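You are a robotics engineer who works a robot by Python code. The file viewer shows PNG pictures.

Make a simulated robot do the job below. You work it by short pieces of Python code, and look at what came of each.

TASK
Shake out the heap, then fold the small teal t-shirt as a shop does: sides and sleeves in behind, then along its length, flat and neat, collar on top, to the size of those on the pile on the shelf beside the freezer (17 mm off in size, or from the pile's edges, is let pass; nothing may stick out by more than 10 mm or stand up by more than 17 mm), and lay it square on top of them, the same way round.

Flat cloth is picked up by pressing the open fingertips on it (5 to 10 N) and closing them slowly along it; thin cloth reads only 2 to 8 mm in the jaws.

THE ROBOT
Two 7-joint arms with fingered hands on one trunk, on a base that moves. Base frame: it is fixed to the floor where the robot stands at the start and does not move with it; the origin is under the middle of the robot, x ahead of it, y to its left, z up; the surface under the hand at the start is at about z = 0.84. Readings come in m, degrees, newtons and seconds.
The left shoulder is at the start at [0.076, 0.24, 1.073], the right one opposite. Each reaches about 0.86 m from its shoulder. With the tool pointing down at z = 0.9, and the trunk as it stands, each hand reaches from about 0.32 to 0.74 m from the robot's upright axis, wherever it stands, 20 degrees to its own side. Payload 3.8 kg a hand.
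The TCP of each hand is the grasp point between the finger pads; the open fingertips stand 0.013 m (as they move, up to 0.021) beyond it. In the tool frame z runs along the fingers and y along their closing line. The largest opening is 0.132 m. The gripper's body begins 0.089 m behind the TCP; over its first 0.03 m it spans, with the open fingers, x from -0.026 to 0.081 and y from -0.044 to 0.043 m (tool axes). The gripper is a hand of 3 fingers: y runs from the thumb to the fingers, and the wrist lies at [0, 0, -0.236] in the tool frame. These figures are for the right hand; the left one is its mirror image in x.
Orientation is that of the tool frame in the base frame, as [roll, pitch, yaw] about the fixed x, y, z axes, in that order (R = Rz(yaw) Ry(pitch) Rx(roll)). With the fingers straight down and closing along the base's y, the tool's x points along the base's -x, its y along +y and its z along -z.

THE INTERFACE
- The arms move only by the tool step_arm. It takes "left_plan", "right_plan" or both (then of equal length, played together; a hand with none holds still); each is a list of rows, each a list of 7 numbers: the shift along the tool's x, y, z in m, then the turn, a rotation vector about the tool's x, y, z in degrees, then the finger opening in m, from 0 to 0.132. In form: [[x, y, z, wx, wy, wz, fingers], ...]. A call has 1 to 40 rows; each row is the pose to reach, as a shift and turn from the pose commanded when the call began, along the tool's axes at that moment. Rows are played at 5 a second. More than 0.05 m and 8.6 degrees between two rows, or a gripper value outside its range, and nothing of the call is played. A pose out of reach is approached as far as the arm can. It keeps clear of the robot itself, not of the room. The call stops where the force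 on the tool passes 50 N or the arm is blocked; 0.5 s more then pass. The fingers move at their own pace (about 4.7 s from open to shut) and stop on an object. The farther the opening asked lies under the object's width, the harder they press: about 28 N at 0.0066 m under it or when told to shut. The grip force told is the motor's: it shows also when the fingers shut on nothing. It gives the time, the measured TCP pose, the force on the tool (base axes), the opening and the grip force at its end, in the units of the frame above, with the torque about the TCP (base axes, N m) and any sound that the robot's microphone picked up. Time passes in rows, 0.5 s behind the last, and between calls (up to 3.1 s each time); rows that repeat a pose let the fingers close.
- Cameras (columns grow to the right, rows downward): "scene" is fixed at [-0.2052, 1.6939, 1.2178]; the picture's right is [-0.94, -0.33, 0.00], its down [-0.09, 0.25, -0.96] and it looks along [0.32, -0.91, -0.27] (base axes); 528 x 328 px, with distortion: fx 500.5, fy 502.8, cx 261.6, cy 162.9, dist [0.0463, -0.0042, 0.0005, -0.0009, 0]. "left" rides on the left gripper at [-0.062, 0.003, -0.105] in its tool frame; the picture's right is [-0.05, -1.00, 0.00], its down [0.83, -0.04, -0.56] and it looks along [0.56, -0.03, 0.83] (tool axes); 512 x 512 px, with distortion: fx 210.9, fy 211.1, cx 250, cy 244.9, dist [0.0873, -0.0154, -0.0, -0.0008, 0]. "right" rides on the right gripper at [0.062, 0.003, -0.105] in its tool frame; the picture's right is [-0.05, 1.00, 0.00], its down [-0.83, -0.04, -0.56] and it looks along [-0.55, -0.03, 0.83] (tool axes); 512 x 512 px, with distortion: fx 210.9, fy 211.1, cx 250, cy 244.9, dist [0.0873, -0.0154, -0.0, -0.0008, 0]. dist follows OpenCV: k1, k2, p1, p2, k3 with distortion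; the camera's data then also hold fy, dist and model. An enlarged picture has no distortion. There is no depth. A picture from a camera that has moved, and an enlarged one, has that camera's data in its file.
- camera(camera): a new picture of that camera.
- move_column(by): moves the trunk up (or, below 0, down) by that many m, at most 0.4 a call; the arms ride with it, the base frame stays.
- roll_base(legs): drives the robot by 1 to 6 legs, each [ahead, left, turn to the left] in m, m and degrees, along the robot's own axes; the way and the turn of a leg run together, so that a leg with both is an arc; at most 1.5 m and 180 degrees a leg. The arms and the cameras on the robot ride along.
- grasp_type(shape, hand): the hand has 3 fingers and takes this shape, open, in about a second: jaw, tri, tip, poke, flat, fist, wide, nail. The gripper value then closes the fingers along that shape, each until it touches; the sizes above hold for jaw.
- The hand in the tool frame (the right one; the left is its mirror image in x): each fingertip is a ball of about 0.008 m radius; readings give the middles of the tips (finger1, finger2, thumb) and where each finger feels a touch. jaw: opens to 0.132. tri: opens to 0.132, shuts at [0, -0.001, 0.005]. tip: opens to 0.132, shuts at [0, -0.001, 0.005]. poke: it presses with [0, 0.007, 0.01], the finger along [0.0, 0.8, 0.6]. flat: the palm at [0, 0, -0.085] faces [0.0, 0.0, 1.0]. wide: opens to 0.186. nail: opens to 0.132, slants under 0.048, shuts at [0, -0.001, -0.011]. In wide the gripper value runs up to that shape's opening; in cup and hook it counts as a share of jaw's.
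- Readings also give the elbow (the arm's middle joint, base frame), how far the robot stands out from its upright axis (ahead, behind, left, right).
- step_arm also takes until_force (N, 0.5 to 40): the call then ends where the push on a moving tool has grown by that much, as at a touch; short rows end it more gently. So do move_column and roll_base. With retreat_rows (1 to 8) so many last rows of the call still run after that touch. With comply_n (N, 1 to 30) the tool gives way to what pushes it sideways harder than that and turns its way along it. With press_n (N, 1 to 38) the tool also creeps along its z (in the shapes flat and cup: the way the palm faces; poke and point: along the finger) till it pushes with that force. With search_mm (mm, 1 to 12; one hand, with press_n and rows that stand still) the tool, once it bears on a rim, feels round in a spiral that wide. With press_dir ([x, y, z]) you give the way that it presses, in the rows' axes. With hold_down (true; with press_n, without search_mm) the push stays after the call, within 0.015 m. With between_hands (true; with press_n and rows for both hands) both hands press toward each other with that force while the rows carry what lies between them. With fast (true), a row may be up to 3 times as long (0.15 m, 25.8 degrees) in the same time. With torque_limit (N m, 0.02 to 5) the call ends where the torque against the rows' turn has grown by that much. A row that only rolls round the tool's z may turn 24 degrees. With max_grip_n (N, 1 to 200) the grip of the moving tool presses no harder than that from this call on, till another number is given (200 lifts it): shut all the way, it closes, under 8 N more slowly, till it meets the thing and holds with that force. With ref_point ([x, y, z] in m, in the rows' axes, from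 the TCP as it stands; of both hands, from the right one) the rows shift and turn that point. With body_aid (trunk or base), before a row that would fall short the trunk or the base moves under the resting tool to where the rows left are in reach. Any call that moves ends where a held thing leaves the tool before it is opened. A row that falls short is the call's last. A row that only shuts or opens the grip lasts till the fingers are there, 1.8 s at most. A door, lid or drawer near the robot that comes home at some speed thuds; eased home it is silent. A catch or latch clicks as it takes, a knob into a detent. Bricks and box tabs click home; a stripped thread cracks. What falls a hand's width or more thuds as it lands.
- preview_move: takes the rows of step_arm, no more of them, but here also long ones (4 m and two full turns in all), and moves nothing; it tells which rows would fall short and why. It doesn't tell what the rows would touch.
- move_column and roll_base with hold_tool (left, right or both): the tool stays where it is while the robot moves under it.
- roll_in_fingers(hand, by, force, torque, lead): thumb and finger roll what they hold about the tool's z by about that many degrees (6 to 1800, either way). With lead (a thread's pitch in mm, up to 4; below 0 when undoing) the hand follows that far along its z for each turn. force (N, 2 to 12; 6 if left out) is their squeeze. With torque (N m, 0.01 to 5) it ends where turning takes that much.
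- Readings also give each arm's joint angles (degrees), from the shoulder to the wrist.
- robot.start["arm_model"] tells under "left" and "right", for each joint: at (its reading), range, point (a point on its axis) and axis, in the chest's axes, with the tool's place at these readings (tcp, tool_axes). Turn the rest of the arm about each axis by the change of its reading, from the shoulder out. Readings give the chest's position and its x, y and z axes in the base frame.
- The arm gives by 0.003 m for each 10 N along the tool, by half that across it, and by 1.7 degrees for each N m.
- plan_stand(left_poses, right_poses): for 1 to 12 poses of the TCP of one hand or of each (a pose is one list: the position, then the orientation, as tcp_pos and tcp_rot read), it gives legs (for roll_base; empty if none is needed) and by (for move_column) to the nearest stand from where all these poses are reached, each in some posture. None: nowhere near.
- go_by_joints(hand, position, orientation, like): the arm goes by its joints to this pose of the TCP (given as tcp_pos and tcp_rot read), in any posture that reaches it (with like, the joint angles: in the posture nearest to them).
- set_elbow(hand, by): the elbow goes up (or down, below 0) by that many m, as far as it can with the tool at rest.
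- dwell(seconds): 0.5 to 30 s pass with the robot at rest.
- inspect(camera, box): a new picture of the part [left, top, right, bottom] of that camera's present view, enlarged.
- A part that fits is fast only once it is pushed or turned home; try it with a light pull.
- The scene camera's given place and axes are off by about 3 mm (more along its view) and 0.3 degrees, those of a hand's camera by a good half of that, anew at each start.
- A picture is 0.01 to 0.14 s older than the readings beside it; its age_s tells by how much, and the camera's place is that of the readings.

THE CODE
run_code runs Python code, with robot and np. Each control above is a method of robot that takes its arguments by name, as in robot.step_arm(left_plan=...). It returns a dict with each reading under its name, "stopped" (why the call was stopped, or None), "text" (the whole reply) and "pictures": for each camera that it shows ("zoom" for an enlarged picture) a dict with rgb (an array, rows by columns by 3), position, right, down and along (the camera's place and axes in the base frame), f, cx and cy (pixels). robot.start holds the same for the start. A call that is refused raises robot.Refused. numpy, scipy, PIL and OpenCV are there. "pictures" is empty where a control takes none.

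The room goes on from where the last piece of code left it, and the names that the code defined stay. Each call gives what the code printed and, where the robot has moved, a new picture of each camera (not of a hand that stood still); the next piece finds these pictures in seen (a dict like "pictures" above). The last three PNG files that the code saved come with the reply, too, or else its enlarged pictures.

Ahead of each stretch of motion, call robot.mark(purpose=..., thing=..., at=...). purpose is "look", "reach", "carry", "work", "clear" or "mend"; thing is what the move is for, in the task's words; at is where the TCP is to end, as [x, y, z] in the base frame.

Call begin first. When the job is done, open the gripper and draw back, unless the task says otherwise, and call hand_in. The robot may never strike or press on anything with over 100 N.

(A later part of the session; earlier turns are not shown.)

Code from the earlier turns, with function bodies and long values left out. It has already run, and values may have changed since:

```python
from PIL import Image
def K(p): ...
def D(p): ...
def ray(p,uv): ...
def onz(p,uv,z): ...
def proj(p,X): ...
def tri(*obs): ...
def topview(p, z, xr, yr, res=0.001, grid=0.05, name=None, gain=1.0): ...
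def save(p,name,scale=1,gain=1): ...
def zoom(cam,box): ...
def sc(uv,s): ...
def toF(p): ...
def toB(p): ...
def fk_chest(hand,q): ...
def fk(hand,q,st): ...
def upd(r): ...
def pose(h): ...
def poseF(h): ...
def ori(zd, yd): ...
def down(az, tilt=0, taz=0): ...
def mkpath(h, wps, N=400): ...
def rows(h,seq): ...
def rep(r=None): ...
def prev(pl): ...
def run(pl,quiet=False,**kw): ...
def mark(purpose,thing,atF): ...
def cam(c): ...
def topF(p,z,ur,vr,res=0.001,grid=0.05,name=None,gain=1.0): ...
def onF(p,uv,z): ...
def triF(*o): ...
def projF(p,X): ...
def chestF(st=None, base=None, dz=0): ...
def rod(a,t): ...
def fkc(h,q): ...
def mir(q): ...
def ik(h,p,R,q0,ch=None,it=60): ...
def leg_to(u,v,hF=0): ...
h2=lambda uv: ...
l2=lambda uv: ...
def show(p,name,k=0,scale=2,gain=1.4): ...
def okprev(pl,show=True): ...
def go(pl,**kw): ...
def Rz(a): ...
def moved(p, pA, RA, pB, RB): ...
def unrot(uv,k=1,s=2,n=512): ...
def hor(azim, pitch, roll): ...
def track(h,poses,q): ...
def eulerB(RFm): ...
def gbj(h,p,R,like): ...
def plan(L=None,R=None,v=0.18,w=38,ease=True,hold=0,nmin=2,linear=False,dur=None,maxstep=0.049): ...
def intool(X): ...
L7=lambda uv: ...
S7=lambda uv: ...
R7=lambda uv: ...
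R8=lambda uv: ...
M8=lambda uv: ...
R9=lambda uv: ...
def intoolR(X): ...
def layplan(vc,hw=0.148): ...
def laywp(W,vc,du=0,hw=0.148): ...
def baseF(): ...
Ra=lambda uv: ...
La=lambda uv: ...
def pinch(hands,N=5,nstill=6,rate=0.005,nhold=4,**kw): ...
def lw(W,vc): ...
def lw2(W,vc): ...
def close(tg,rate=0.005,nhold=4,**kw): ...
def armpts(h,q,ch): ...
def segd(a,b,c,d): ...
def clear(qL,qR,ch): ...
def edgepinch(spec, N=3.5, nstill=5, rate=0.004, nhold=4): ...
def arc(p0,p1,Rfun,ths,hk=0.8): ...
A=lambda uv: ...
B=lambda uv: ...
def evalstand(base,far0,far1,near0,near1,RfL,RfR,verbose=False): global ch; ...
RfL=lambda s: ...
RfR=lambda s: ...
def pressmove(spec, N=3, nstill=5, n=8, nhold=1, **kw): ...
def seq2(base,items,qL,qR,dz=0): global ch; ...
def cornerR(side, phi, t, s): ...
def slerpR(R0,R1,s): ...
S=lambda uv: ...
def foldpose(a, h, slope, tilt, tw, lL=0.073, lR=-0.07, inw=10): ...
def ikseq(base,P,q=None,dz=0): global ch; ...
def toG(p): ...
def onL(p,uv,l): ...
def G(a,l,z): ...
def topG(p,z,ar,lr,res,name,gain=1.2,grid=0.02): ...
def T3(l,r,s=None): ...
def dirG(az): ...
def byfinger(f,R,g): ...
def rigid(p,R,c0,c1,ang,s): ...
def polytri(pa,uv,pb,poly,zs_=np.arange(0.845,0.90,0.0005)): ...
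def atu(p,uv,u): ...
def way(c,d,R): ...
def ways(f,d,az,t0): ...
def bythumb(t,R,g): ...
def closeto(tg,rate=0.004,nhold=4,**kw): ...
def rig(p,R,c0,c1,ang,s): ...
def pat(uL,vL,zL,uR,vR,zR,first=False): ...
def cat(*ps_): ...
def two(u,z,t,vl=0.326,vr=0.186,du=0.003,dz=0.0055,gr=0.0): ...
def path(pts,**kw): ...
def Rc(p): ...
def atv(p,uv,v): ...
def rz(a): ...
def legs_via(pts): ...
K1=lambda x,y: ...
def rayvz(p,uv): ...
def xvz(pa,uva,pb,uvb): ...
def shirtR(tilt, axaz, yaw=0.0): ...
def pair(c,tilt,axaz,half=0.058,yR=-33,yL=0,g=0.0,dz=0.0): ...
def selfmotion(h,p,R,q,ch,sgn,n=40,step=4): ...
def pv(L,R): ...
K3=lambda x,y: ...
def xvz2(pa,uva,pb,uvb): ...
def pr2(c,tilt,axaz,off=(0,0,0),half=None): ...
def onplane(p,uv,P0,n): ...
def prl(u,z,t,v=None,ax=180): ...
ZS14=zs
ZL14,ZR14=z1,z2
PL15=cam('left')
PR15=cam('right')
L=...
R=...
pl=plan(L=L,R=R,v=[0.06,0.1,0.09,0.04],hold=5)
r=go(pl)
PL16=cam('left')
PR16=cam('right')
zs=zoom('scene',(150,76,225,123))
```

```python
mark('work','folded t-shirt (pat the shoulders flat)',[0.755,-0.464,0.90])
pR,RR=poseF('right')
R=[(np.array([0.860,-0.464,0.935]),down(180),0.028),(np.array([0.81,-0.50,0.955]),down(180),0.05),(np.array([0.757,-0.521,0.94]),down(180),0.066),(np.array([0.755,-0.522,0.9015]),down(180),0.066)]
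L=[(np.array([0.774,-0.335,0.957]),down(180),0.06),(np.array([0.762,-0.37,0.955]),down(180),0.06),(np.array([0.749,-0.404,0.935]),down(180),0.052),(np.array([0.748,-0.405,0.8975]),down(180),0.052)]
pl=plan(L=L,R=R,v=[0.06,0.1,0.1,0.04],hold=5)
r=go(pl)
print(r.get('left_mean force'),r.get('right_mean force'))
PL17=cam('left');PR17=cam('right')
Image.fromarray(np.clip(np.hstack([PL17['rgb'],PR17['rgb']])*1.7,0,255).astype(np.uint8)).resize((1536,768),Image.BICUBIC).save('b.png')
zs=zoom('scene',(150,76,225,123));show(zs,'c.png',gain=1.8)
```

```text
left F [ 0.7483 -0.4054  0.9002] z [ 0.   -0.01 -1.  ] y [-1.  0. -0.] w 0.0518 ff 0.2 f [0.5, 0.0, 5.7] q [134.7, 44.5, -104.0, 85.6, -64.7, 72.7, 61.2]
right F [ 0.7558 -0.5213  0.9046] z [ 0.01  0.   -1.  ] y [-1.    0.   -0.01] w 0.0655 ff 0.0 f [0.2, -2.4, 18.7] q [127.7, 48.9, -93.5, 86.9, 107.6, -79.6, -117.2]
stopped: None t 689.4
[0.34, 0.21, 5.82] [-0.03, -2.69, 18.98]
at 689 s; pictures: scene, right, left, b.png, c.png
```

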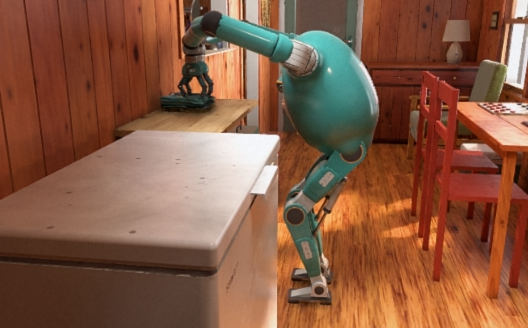

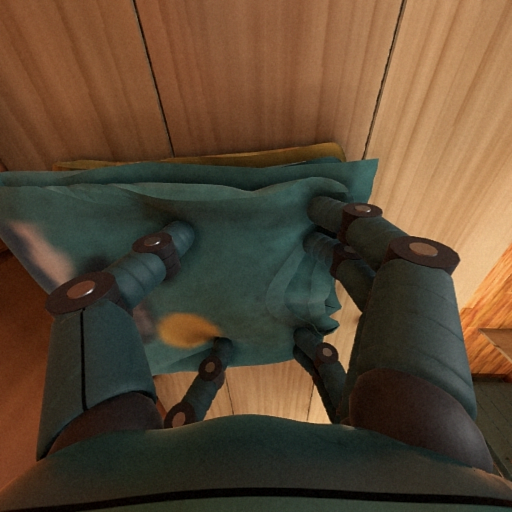

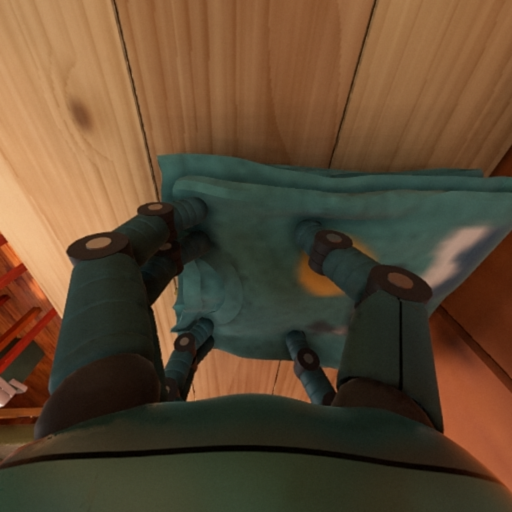

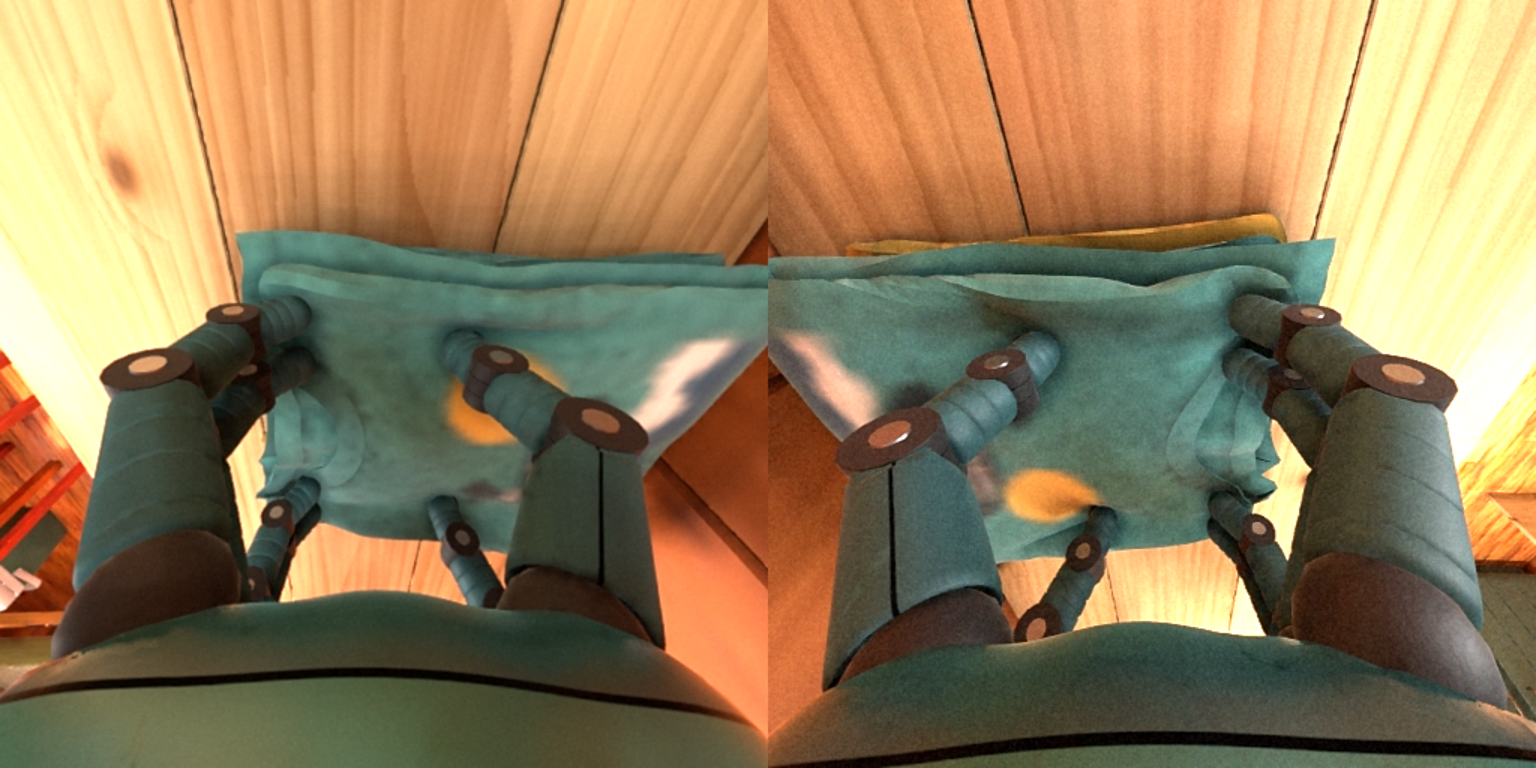

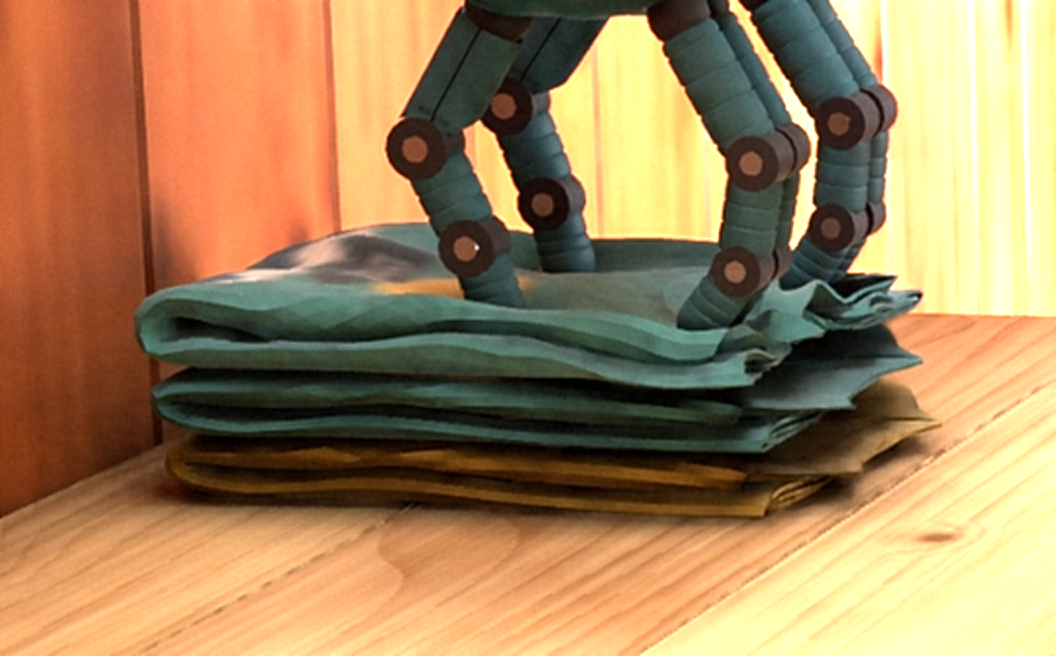

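```python
mark('clear','folded t-shirt',[0.77,-0.464,0.985])
pL,RL=poseF('left');pR,RR=poseF('right')
L=[(pL+[0,0,0.035],RL,0.052),(np.array([0.77,-0.402,0.985]),down(180),0.075)]
R=[(pR+[0,0,0.037],RR,0.066),(np.array([0.77,-0.526,0.993]),down(180),0.075)]
pl=plan(L=L,R=R,v=[0.06,0.1])
r=go(pl)
PL18=cam('left');PR18=cam('right')
ZL18=zoom('left',(110,120,390,400));show(ZL18,'a.png',gain=1.9)
ZR18=zoom('right',(90,110,370,390));show(ZR18,'b.png',gain=1.9)
zs=zoom('scene',(150,76,225,123));ZS18=zs;show(zs,'c.png',gain=1.8)
```

```text
left F [ 0.7706 -0.4023  0.9825] z [-0.  0. -1.] y [-1. -0. -0.] w 0.0736 ff 0.0 f [0.3, -0.3, 0.3] q [140.5, 43.6, -101.7, 75.2, -59.4, 83.3, 54.6]
right F [ 0.7705 -0.5263  0.9833] z [-0.01 -0.01 -1.  ] y [-1.   -0.    0.01] w 0.0733 ff 0.0 f [0.3, -1.0, 0.1] q [133.7, 48.2, -90.7, 78.1, 112.7, -89.6, -122.8]
stopped: None t 692.1
at 692 s; pictures: scene, right, left, a.png, b.png, c.png
```

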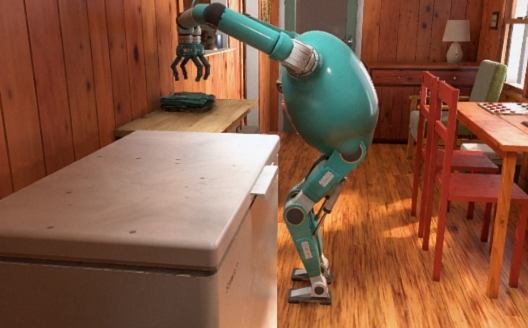

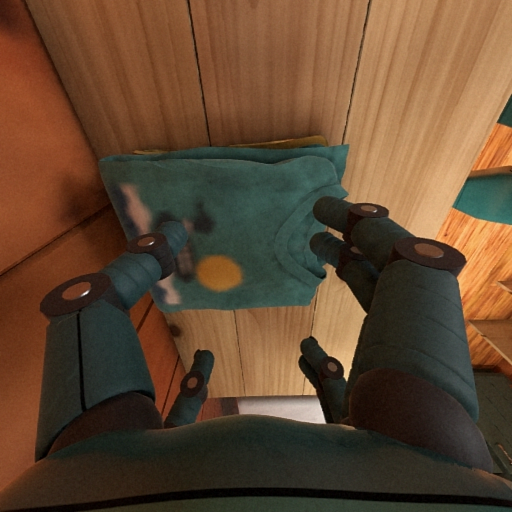

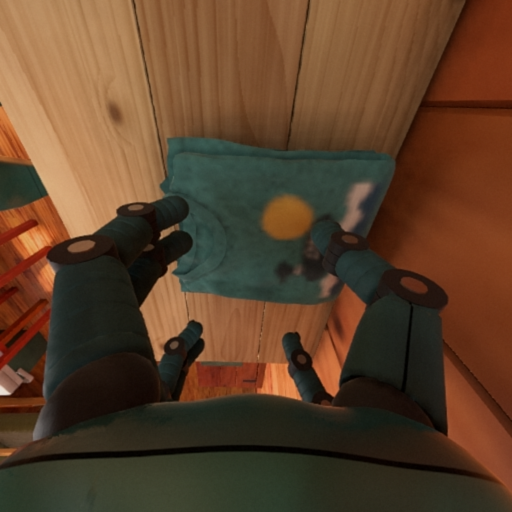

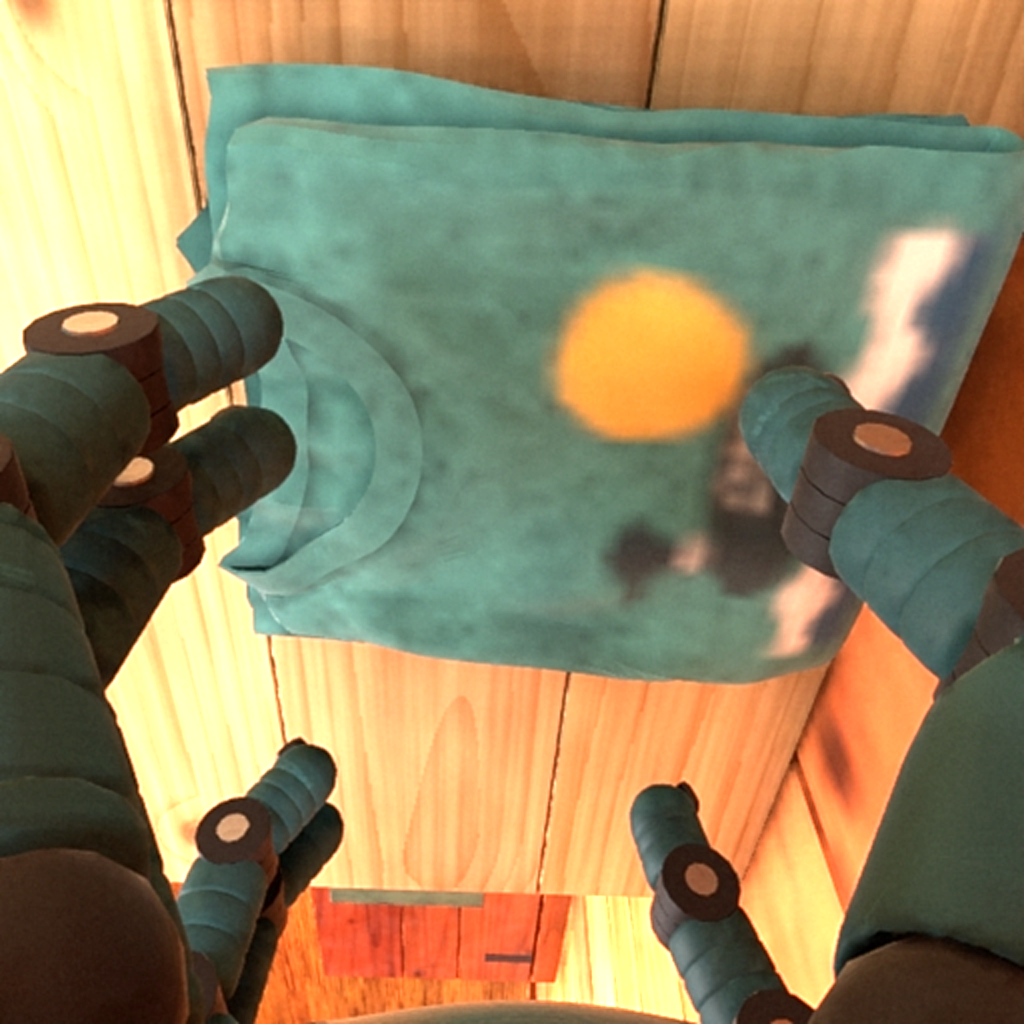

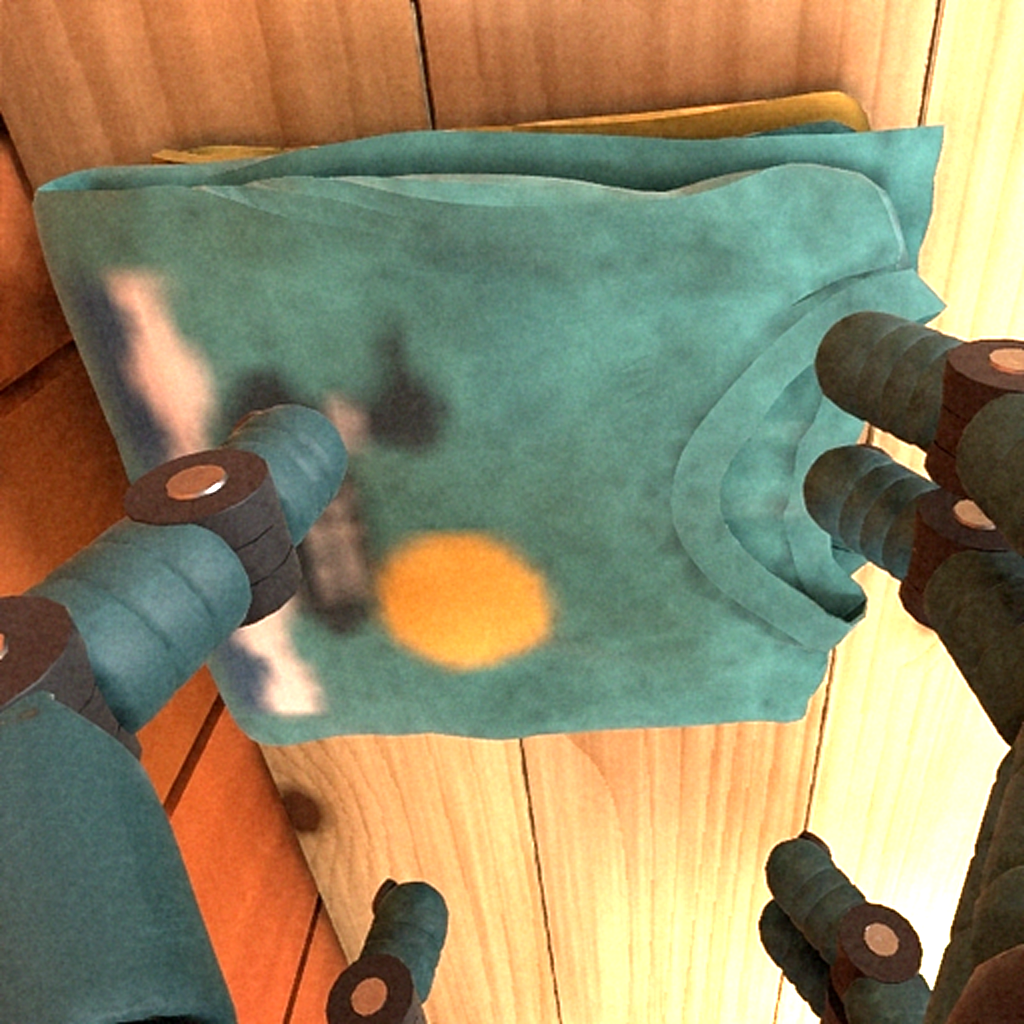

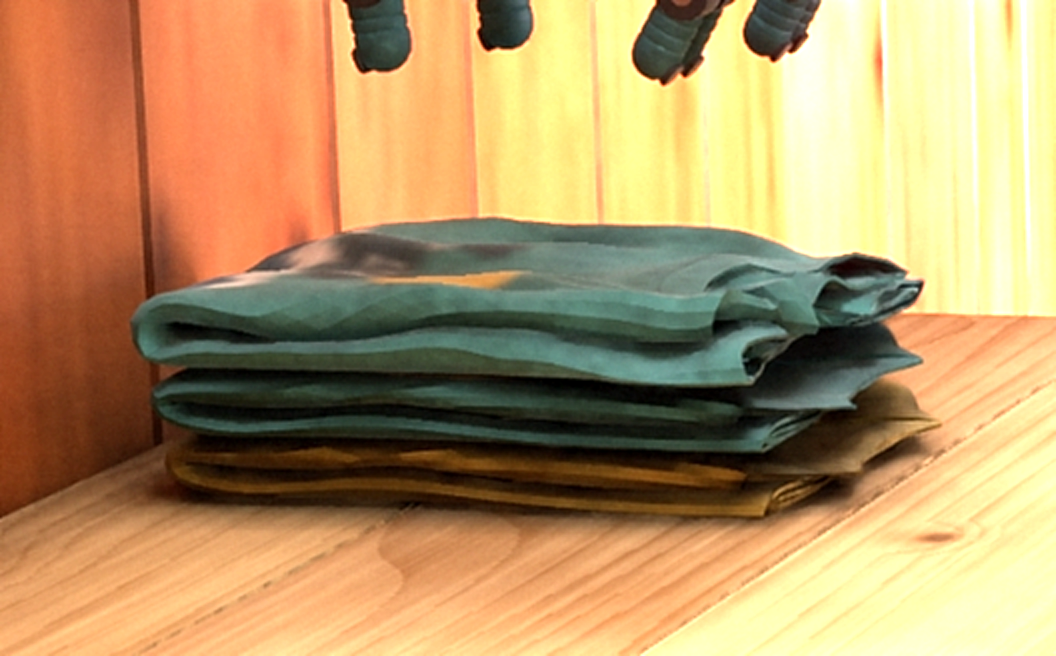

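```python
def P(p,pts,z): return np.array([onF(p,S(q),z)[:2] for q in pts])
hemL=P(ZL18,[(207,70),(300,64),(400,70),(550,98),(700,113),(900,118),(1005,130)],0.886)
hemR=P(ZR18,[(943,127),(800,137),(600,135),(420,132),(250,160),(60,180)],0.891)
topL=P(ZL18,[(228,150),(265,118),(400,122),(700,145),(1000,152)],0.899)
topR=P(ZR18,[(890,195),(800,165),(680,190),(500,175),(200,186),(45,192)],0.903)
print('hemL',hemL.round(4).tolist());print('hemR',hemR.round(4).tolist());print('topL',topL.round(4).tolist());print('topR',topR.round(4).tolist())
print('fold by R',P(ZR18,[(35,195),(70,320),(130,480),(215,680),(250,735)],0.899).round(4).tolist())
print('fold by L',P(ZL18,[(1022,235),(950,410),(860,610),(825,665)],0.894).round(4).tolist())
print('hem near edge',P(ZL18,[(210,230)],0.886),P(ZR18,[(918,270)],0.891))
print('right neck tip',triF((ZL18,S((219,565))),(ZR18,S((945,307)))),triF((ZS18,S((907,270))),(ZR18,S((945,307)))))
print('hem corner R',triF((ZL18,S((255,631))),(ZR18,S((943,127)))),triF((ZS18,S((923,280))),(ZR18,S((943,127)))))
print('hem corner L',triF((ZL18,S((207,70))),(ZS18,S((742,358)))))
print('left neck tip',onF(ZR18,S((864,610)),0.90),triF((ZR18,S((864,612))),(ZS18,S((818,322)))))
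print('pile neck L',onF(ZL18,S((177,243)),0.868),'pile fold corner L',onF(ZL18,S((966,116)),0.868),'pile shoulder R',onF(ZR18,S((830,123)),0.872),'yellow',onF(ZR18,S((840,92)),0.853),onF(ZR18,S((153,154)),0.853))
print('scene: fold mine',atv(ZS18,(130,325),-0.378),'pile',atv(ZS18,(152,400),-0.376),'hem mine',atv(ZS18,(752,385),-0.372),'pile hem',atv(ZS18,(763,451),-0.378))
for uv in [(480,218),(700,226),(860,254),(350,229)]: print('sil',atv(ZS18,uv,-0.535),atv(ZS18,uv,-0.47))
for uv in [(200,285),(330,280),(600,291),(735,290)]: print('near top',atv(ZS18,uv,-0.39))
```

```text
hemL [[0.7005, -0.371], [0.7219, -0.3685], [0.7446, -0.3685], [0.7794, -0.3725], [0.8149, -0.3738], [0.8622, -0.3723], [0.888, -0.3736]]
hemR [[0.6854, -0.5535], [0.7176, -0.5531], [0.7633, -0.5558], [0.8041, -0.5584], [0.8442, -0.5545], [0.8897, -0.5524]]
topL [[0.7071, -0.3852], [0.7162, -0.378], [0.7459, -0.3772], [0.8131, -0.3783], [0.881, -0.3761]]
topR [[0.6994, -0.5421], [0.7201, -0.5494], [0.7462, -0.5455], [0.7857, -0.5507], [0.852, -0.5517], [0.8866, -0.5522]]
fold by R [[0.8917, -0.5509], [0.8956, -0.5215], [0.8975, -0.4748], [0.8975, -0.3961], [0.8934, -0.3685]]
fold by L [[0.8971, -0.3958], [0.8971, -0.4453], [0.8947, -0.5221], [0.8902, -0.5488]]
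hem near edge [[ 0.6956 -0.4081]] [[ 0.6851 -0.5207]]
right neck tip (array([ 0.6823, -0.5131,  0.8962]), [0.0032, 0.0032]) (array([ 0.6798, -0.5151,  0.9018]), [0.0015, 0.0015])
hem corner R (array([ 0.6863, -0.5528,  0.8856]), [0.0029, 0.0029]) (array([ 0.6846, -0.5542,  0.893 ]), [0.0015, 0.0015])
hem corner L (array([ 0.6982, -0.3716,  0.8927]), [0.0046, 0.0046])
left neck tip [ 0.6862 -0.4164  0.9   ] (array([ 0.6835, -0.4152,  0.8992]), [0.0022, 0.0022])
pile neck L [ 0.6793 -0.4183  0.868 ] pile fold corner L [ 0.8874 -0.3737  0.868 ] pile shoulder R [ 0.7058 -0.5526  0.872 ] yellow [ 0.6986 -0.557   0.853 ] [ 0.8852 -0.551   0.853 ]
scene: fold mine [ 0.8921 -0.378   0.8991] pile [ 0.8855 -0.376   0.8761] hem mine [ 0.6909 -0.372   0.8862] pile hem [ 0.6897 -0.378   0.8649]
sil [ 0.8284 -0.535   0.9135] [ 0.8073 -0.47    0.9223]
sil [ 0.7532 -0.535   0.9124] [ 0.7343 -0.47    0.9213]
sil [ 0.6992 -0.535   0.9044] [ 0.6818 -0.47    0.9135]
sil [ 0.8734 -0.535   0.9089] [ 0.851  -0.47    0.9178]
near top [ 0.873  -0.39    0.9103]
near top [ 0.8306 -0.39    0.9129]
near top [ 0.7436 -0.39    0.9114]
near top [ 0.7005 -0.39    0.9127]
at 692 s; pictures: none, as the robot has not moved
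```

```python
mark('work','folded t-shirt (draw the shoulders over the hem)',[0.738,-0.464,0.906])
L=[(np.array([0.748,-0.402,0.935]),down(180),0.024),(np.array([0.747,-0.402,0.9035]),down(180),0.024)]
R=[(np.array([0.746,-0.526,0.941]),down(180),0.024),(np.array([0.745,-0.526,0.9095]),down(180),0.024)]
pl=plan(L=L,R=R,v=[0.08,0.035],hold=3)
r=go(pl)
print(r.get('left_mean force'),r.get('right_mean force'))
PL19=cam('left');PR19=cam('right')
Image.fromarray(np.clip(np.hstack([PL19['rgb'],PR19['rgb']])*1.7,0,255).astype(np.uint8)).resize((1536,768),Image.BICUBIC).save('b.png')
zs=zoom('scene',(150,76,225,123));ZS19=zs;show(zs,'c.png',gain=1.8)
```

```text
left F [ 0.7465 -0.4016  0.903 ] z [-0.  0. -1.] y [-1. -0.  0.] w 0.0244 ff 0.0 f [0.0, -0.2, 1.7] q [136.0, 44.8, -105.5, 86.4, -63.7, 72.4, 61.1]
right F [ 0.7441 -0.526   0.9096] z [ 0. -0. -1.] y [-1.  0. -0.] w 0.0237 ff 0.0 f [0.7, -0.3, 0.8] q [128.7, 50.6, -93.9, 90.2, 108.2, -79.6, -115.7]
stopped: None t 696.3
[0.13, -0.24, 1.8] [0.6, -0.53, 0.78]
at 696 s; pictures: scene, right, left, b.png, c.png
```

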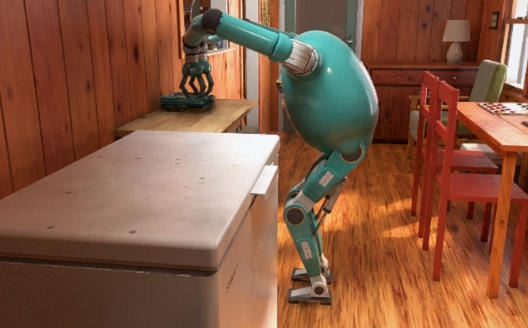

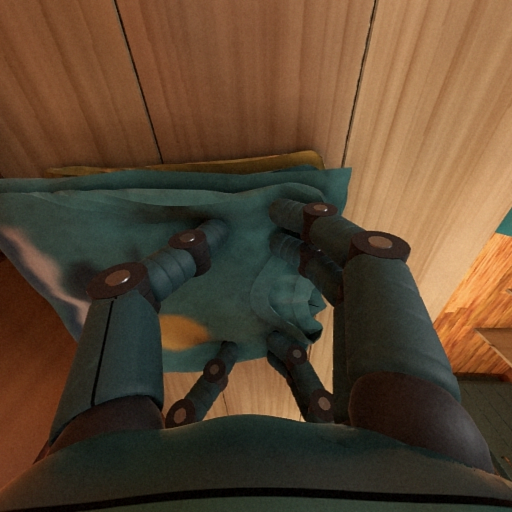

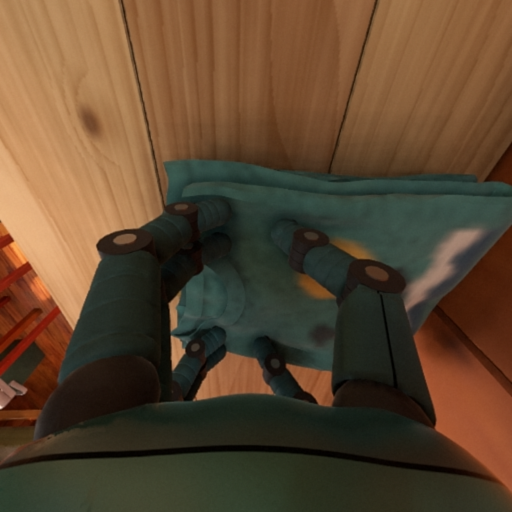

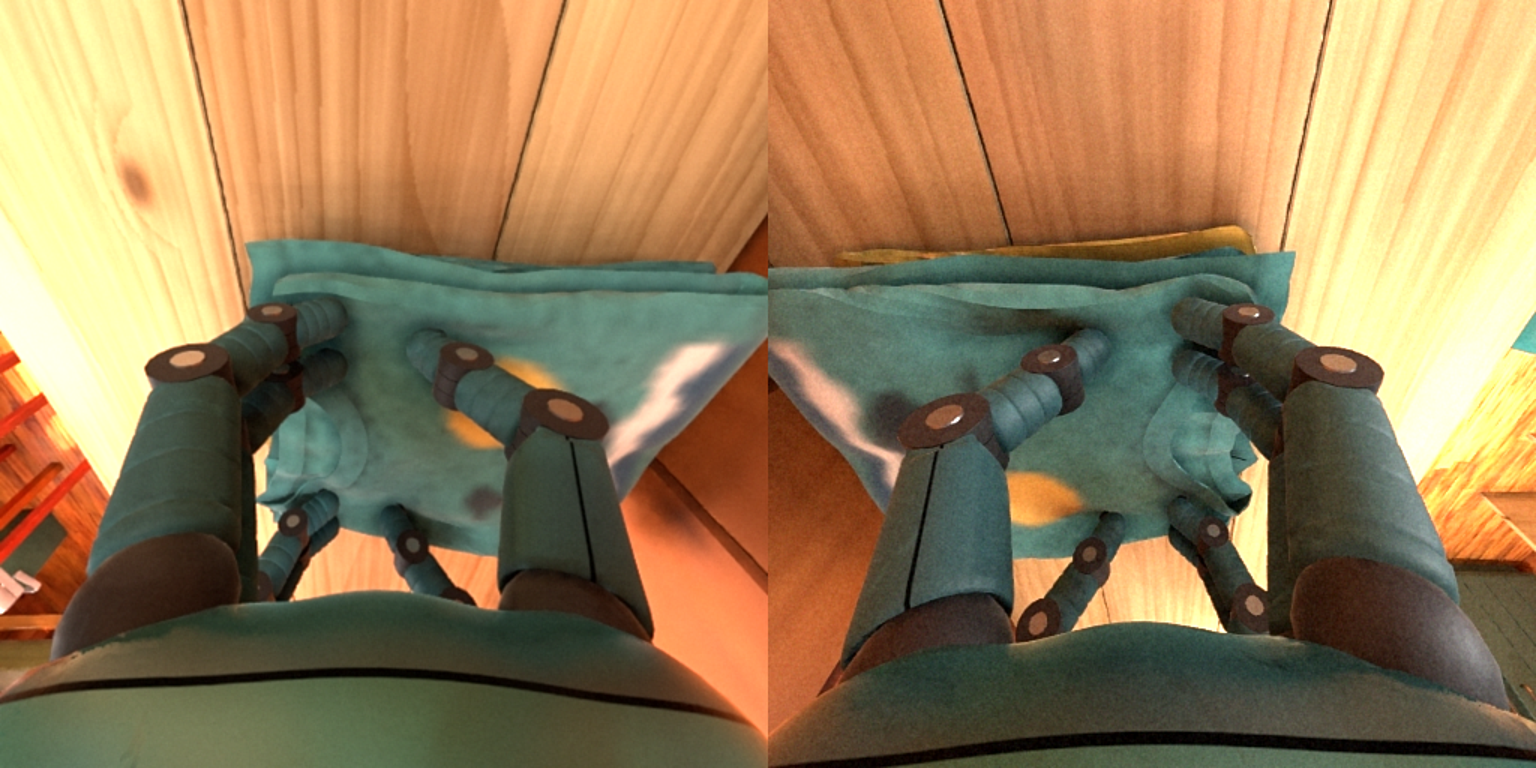

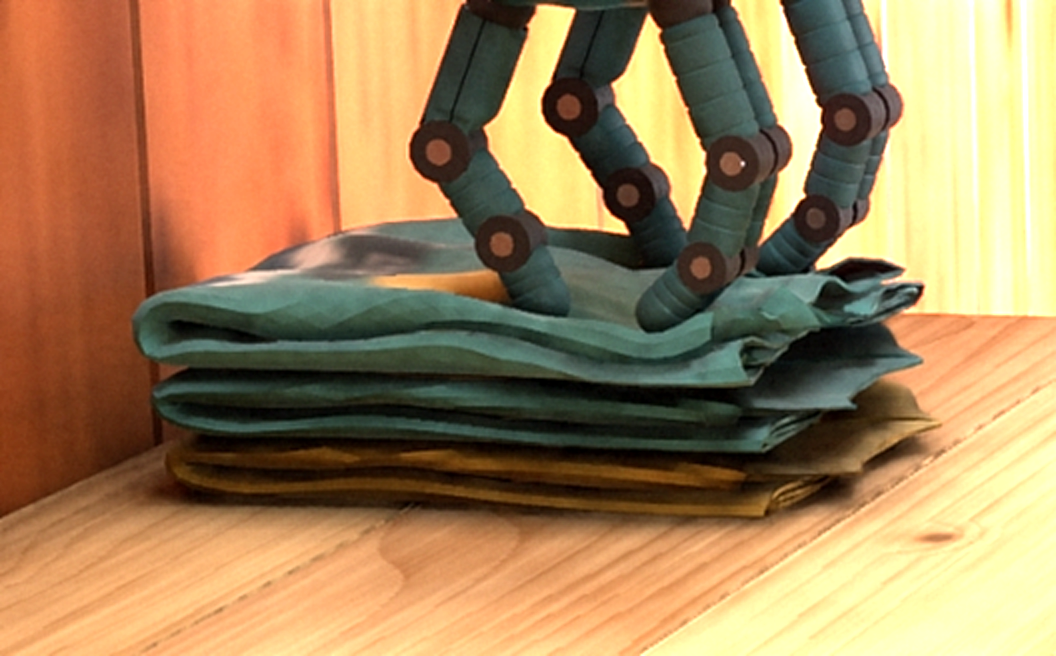

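```python
pL,RL=poseF('left');pR,RR=poseF('right')
ss=[0.15,0.35,0.55,0.75,0.92,1.0]
pl={'left':[(pL+s*np.array([-0.007,0.002,0])+[0,0,0.001],RL,0.024) for s in ss],'right':[(pR+s*np.array([-0.009,-0.002,0]),RR,0.024) for s in ss]}
r=go(pl)
PL20=cam('left');PR20=cam('right')
Image.fromarray(np.clip(np.hstack([PL20['rgb'],PR20['rgb']])*1.7,0,255).astype(np.uint8)).resize((1536,768),Image.BICUBIC).save('b.png')
zs=zoom('scene',(150,76,225,123));ZS20=zs;show(zs,'c.png',gain=1.8)
o=[]
for pl_,pr_ in((PL19,PR19),(PL20,PR20)):
    o.append(np.hstack([topF(pl_,0.888,(0.66,0.78),(-0.42,-0.35),res=0.00025,grid=0.01,gain=1.8),topF(pr_,0.893,(0.66,0.78),(-0.575,-0.505),res=0.00025,grid=0.01,gain=1.8)]))
Image.fromarray(np.hstack(o)).save('a.png')
```

```text
left F [ 0.7395 -0.4004  0.9044] z [ 0.  0. -1.] y [-1.  0. -0.] w 0.0244 ff 0.1 f [0.7, -0.2, 0.7] q [136.5, 45.6, -105.6, 88.4, -63.9, 72.1, 62.2]
right F [ 0.7358 -0.5273  0.9091] z [ 0.  0. -1.] y [-1. -0. -0.] w 0.0237 ff 0.0 f [1.2, -0.7, 0.5] q [128.8, 51.6, -93.8, 92.6, 107.9, -79.3, -114.2]
stopped: None t 697.8
at 699 s; pictures: scene, right, left, b.png, c.png, a.png
```

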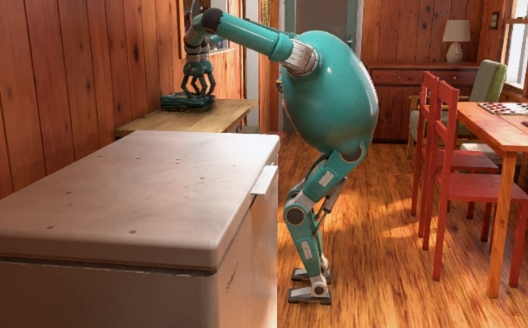

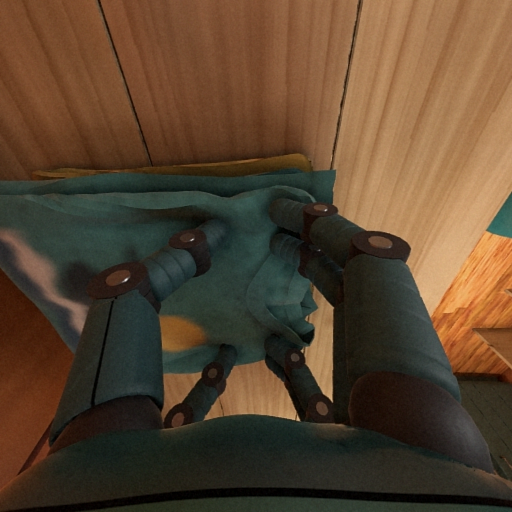

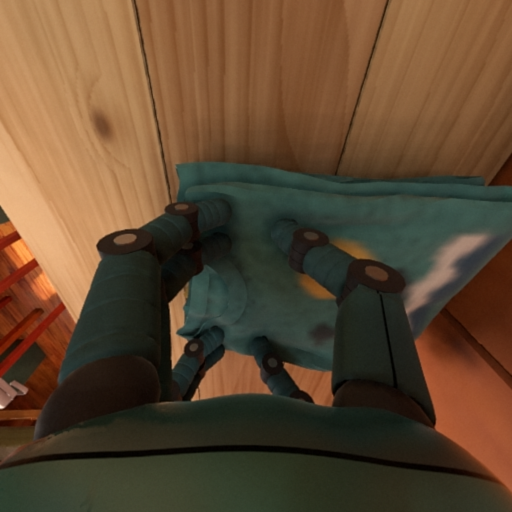

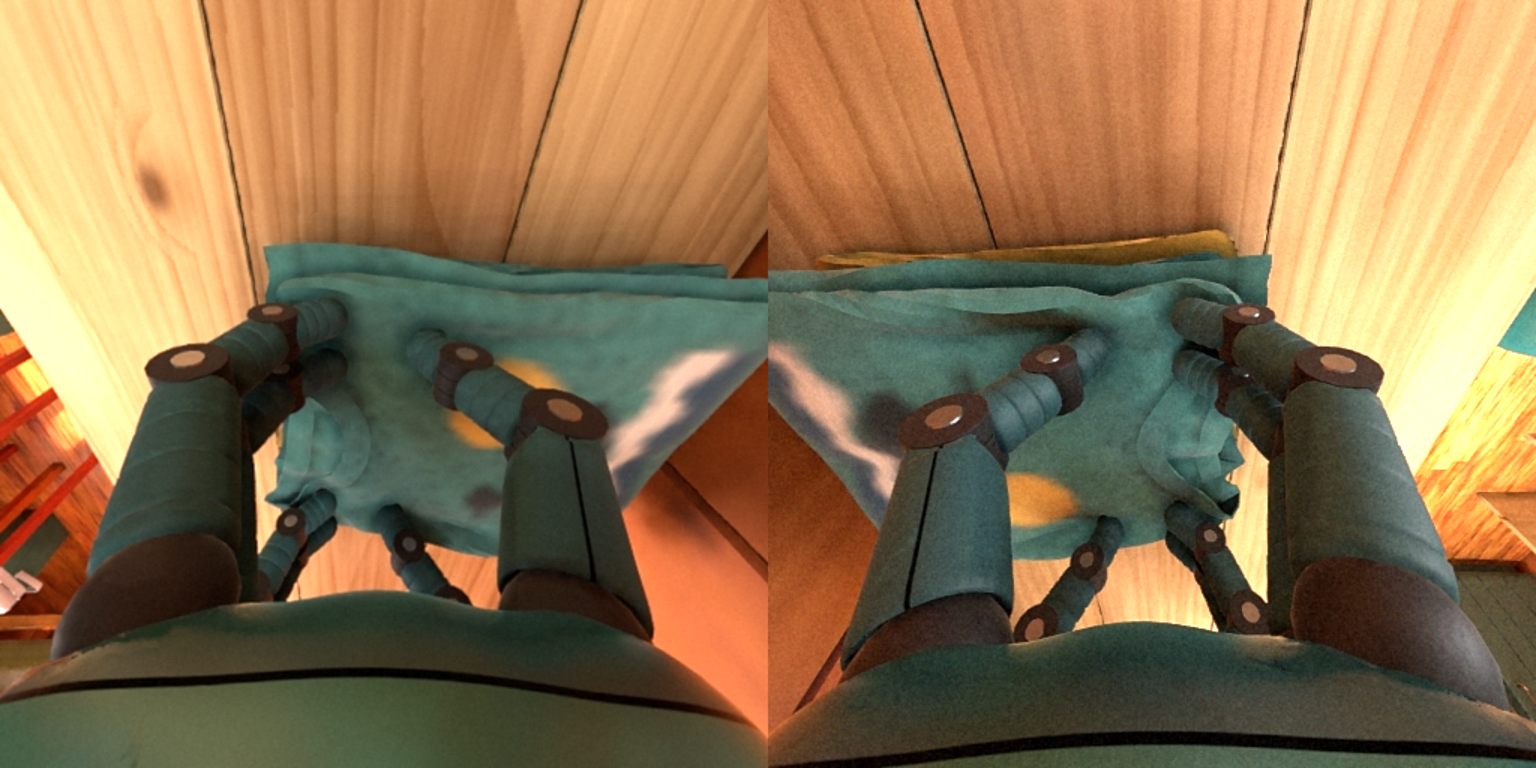

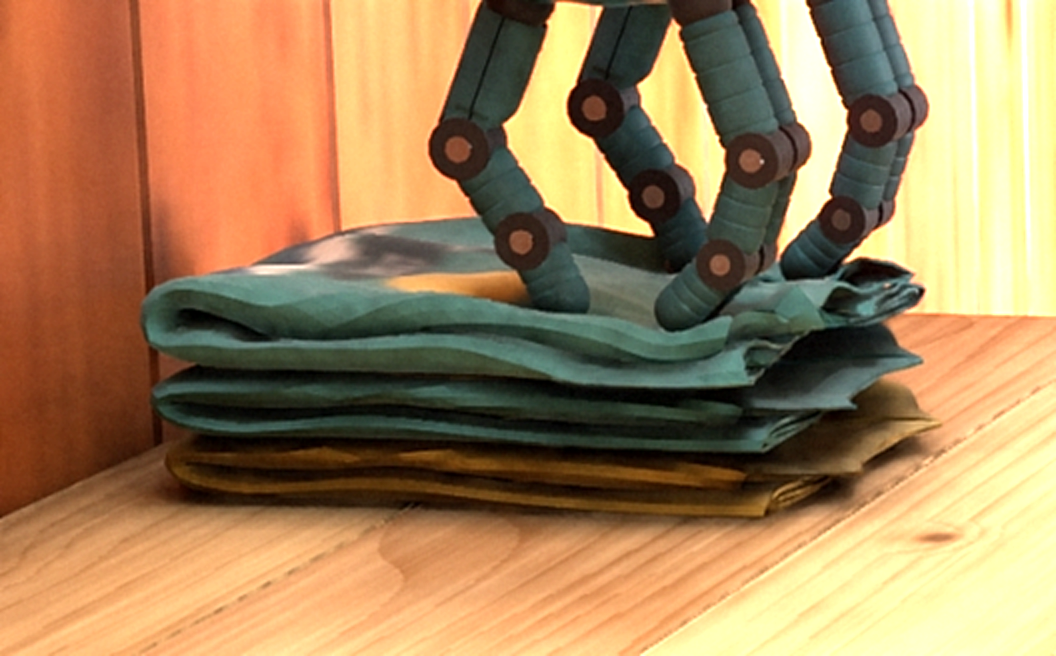

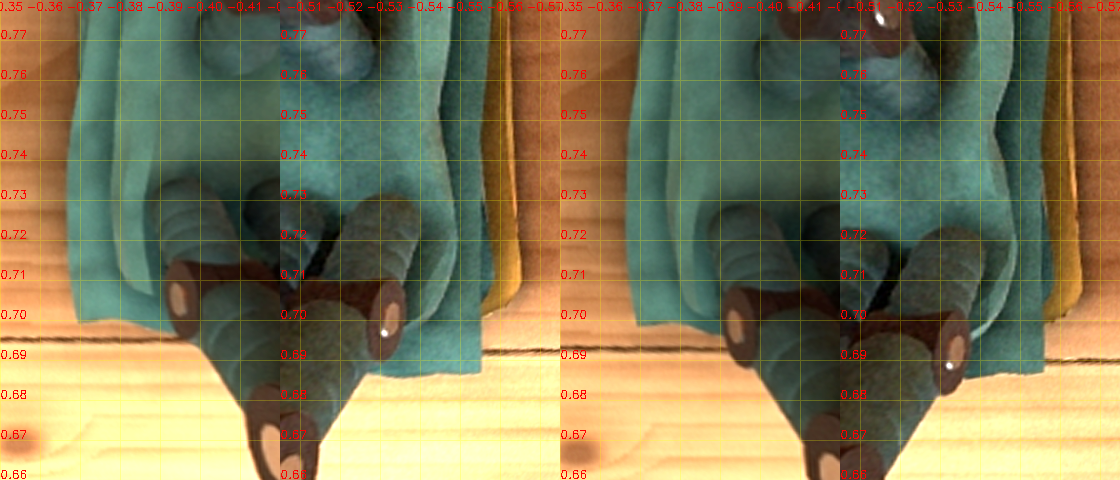

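```python
pL,RL=poseF('left');pR,RR=poseF('right')
dL=np.array([-0.004,0.003,0]);dR=np.array([-0.007,-0.001,-0.0005])
ss=[0.2,0.45,0.7,0.9,1.0,1.0,1.0]
up=[0.003,0.008,0.016,0.026,0.036,0.044,0.048]
pl={'left':[(pL+s*dL,RL,0.024) for s in ss]+[(pL+dL+[0,0,z],RL,0.024) for z in up],'right':[(pR+s*dR,RR,0.024) for s in ss]+[(pR+dR+[0,0,z],RR,0.024) for z in up]}
r=go(pl)
PL21=cam('left');PR21=cam('right')
Image.fromarray(np.clip(np.hstack([PL21['rgb'],PR21['rgb']])*1.7,0,255).astype(np.uint8)).resize((1536,768),Image.BICUBIC).save('b.png')
zs=zoom('scene',(150,76,225,123));ZS21=zs;show(zs,'c.png',gain=1.8)
a=topF(PL21,0.888,(0.65,0.92),(-0.46,-0.35),res=0.0003,grid=0.01,gain=1.8);b=topF(PR21,0.893,(0.65,0.92),(-0.575,-0.465),res=0.0003,grid=0.01,gain=1.8)
Image.fromarray(np.hstack([a,b])).save('a.png')
```

```text
left F [ 0.7353 -0.3969  0.9523] z [ 0.  0. -1.] y [-1.  0. -0.] w 0.0241 ff 0.0 f [0.4, -0.1, 0.5] q [140.4, 47.8, -103.2, 88.0, -61.2, 77.4, 61.3]
right F [ 0.7291 -0.5287  0.9574] z [ 0.  0. -1.] y [-1.  0. -0.] w 0.0222 ff 0.0 f [-0.1, -0.9, -0.7] q [133.4, 53.2, -92.1, 92.4, 111.8, -83.9, -114.7]
stopped: None t 705.3
at 705 s; pictures: scene, right, left, b.png, c.png, a.png
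```

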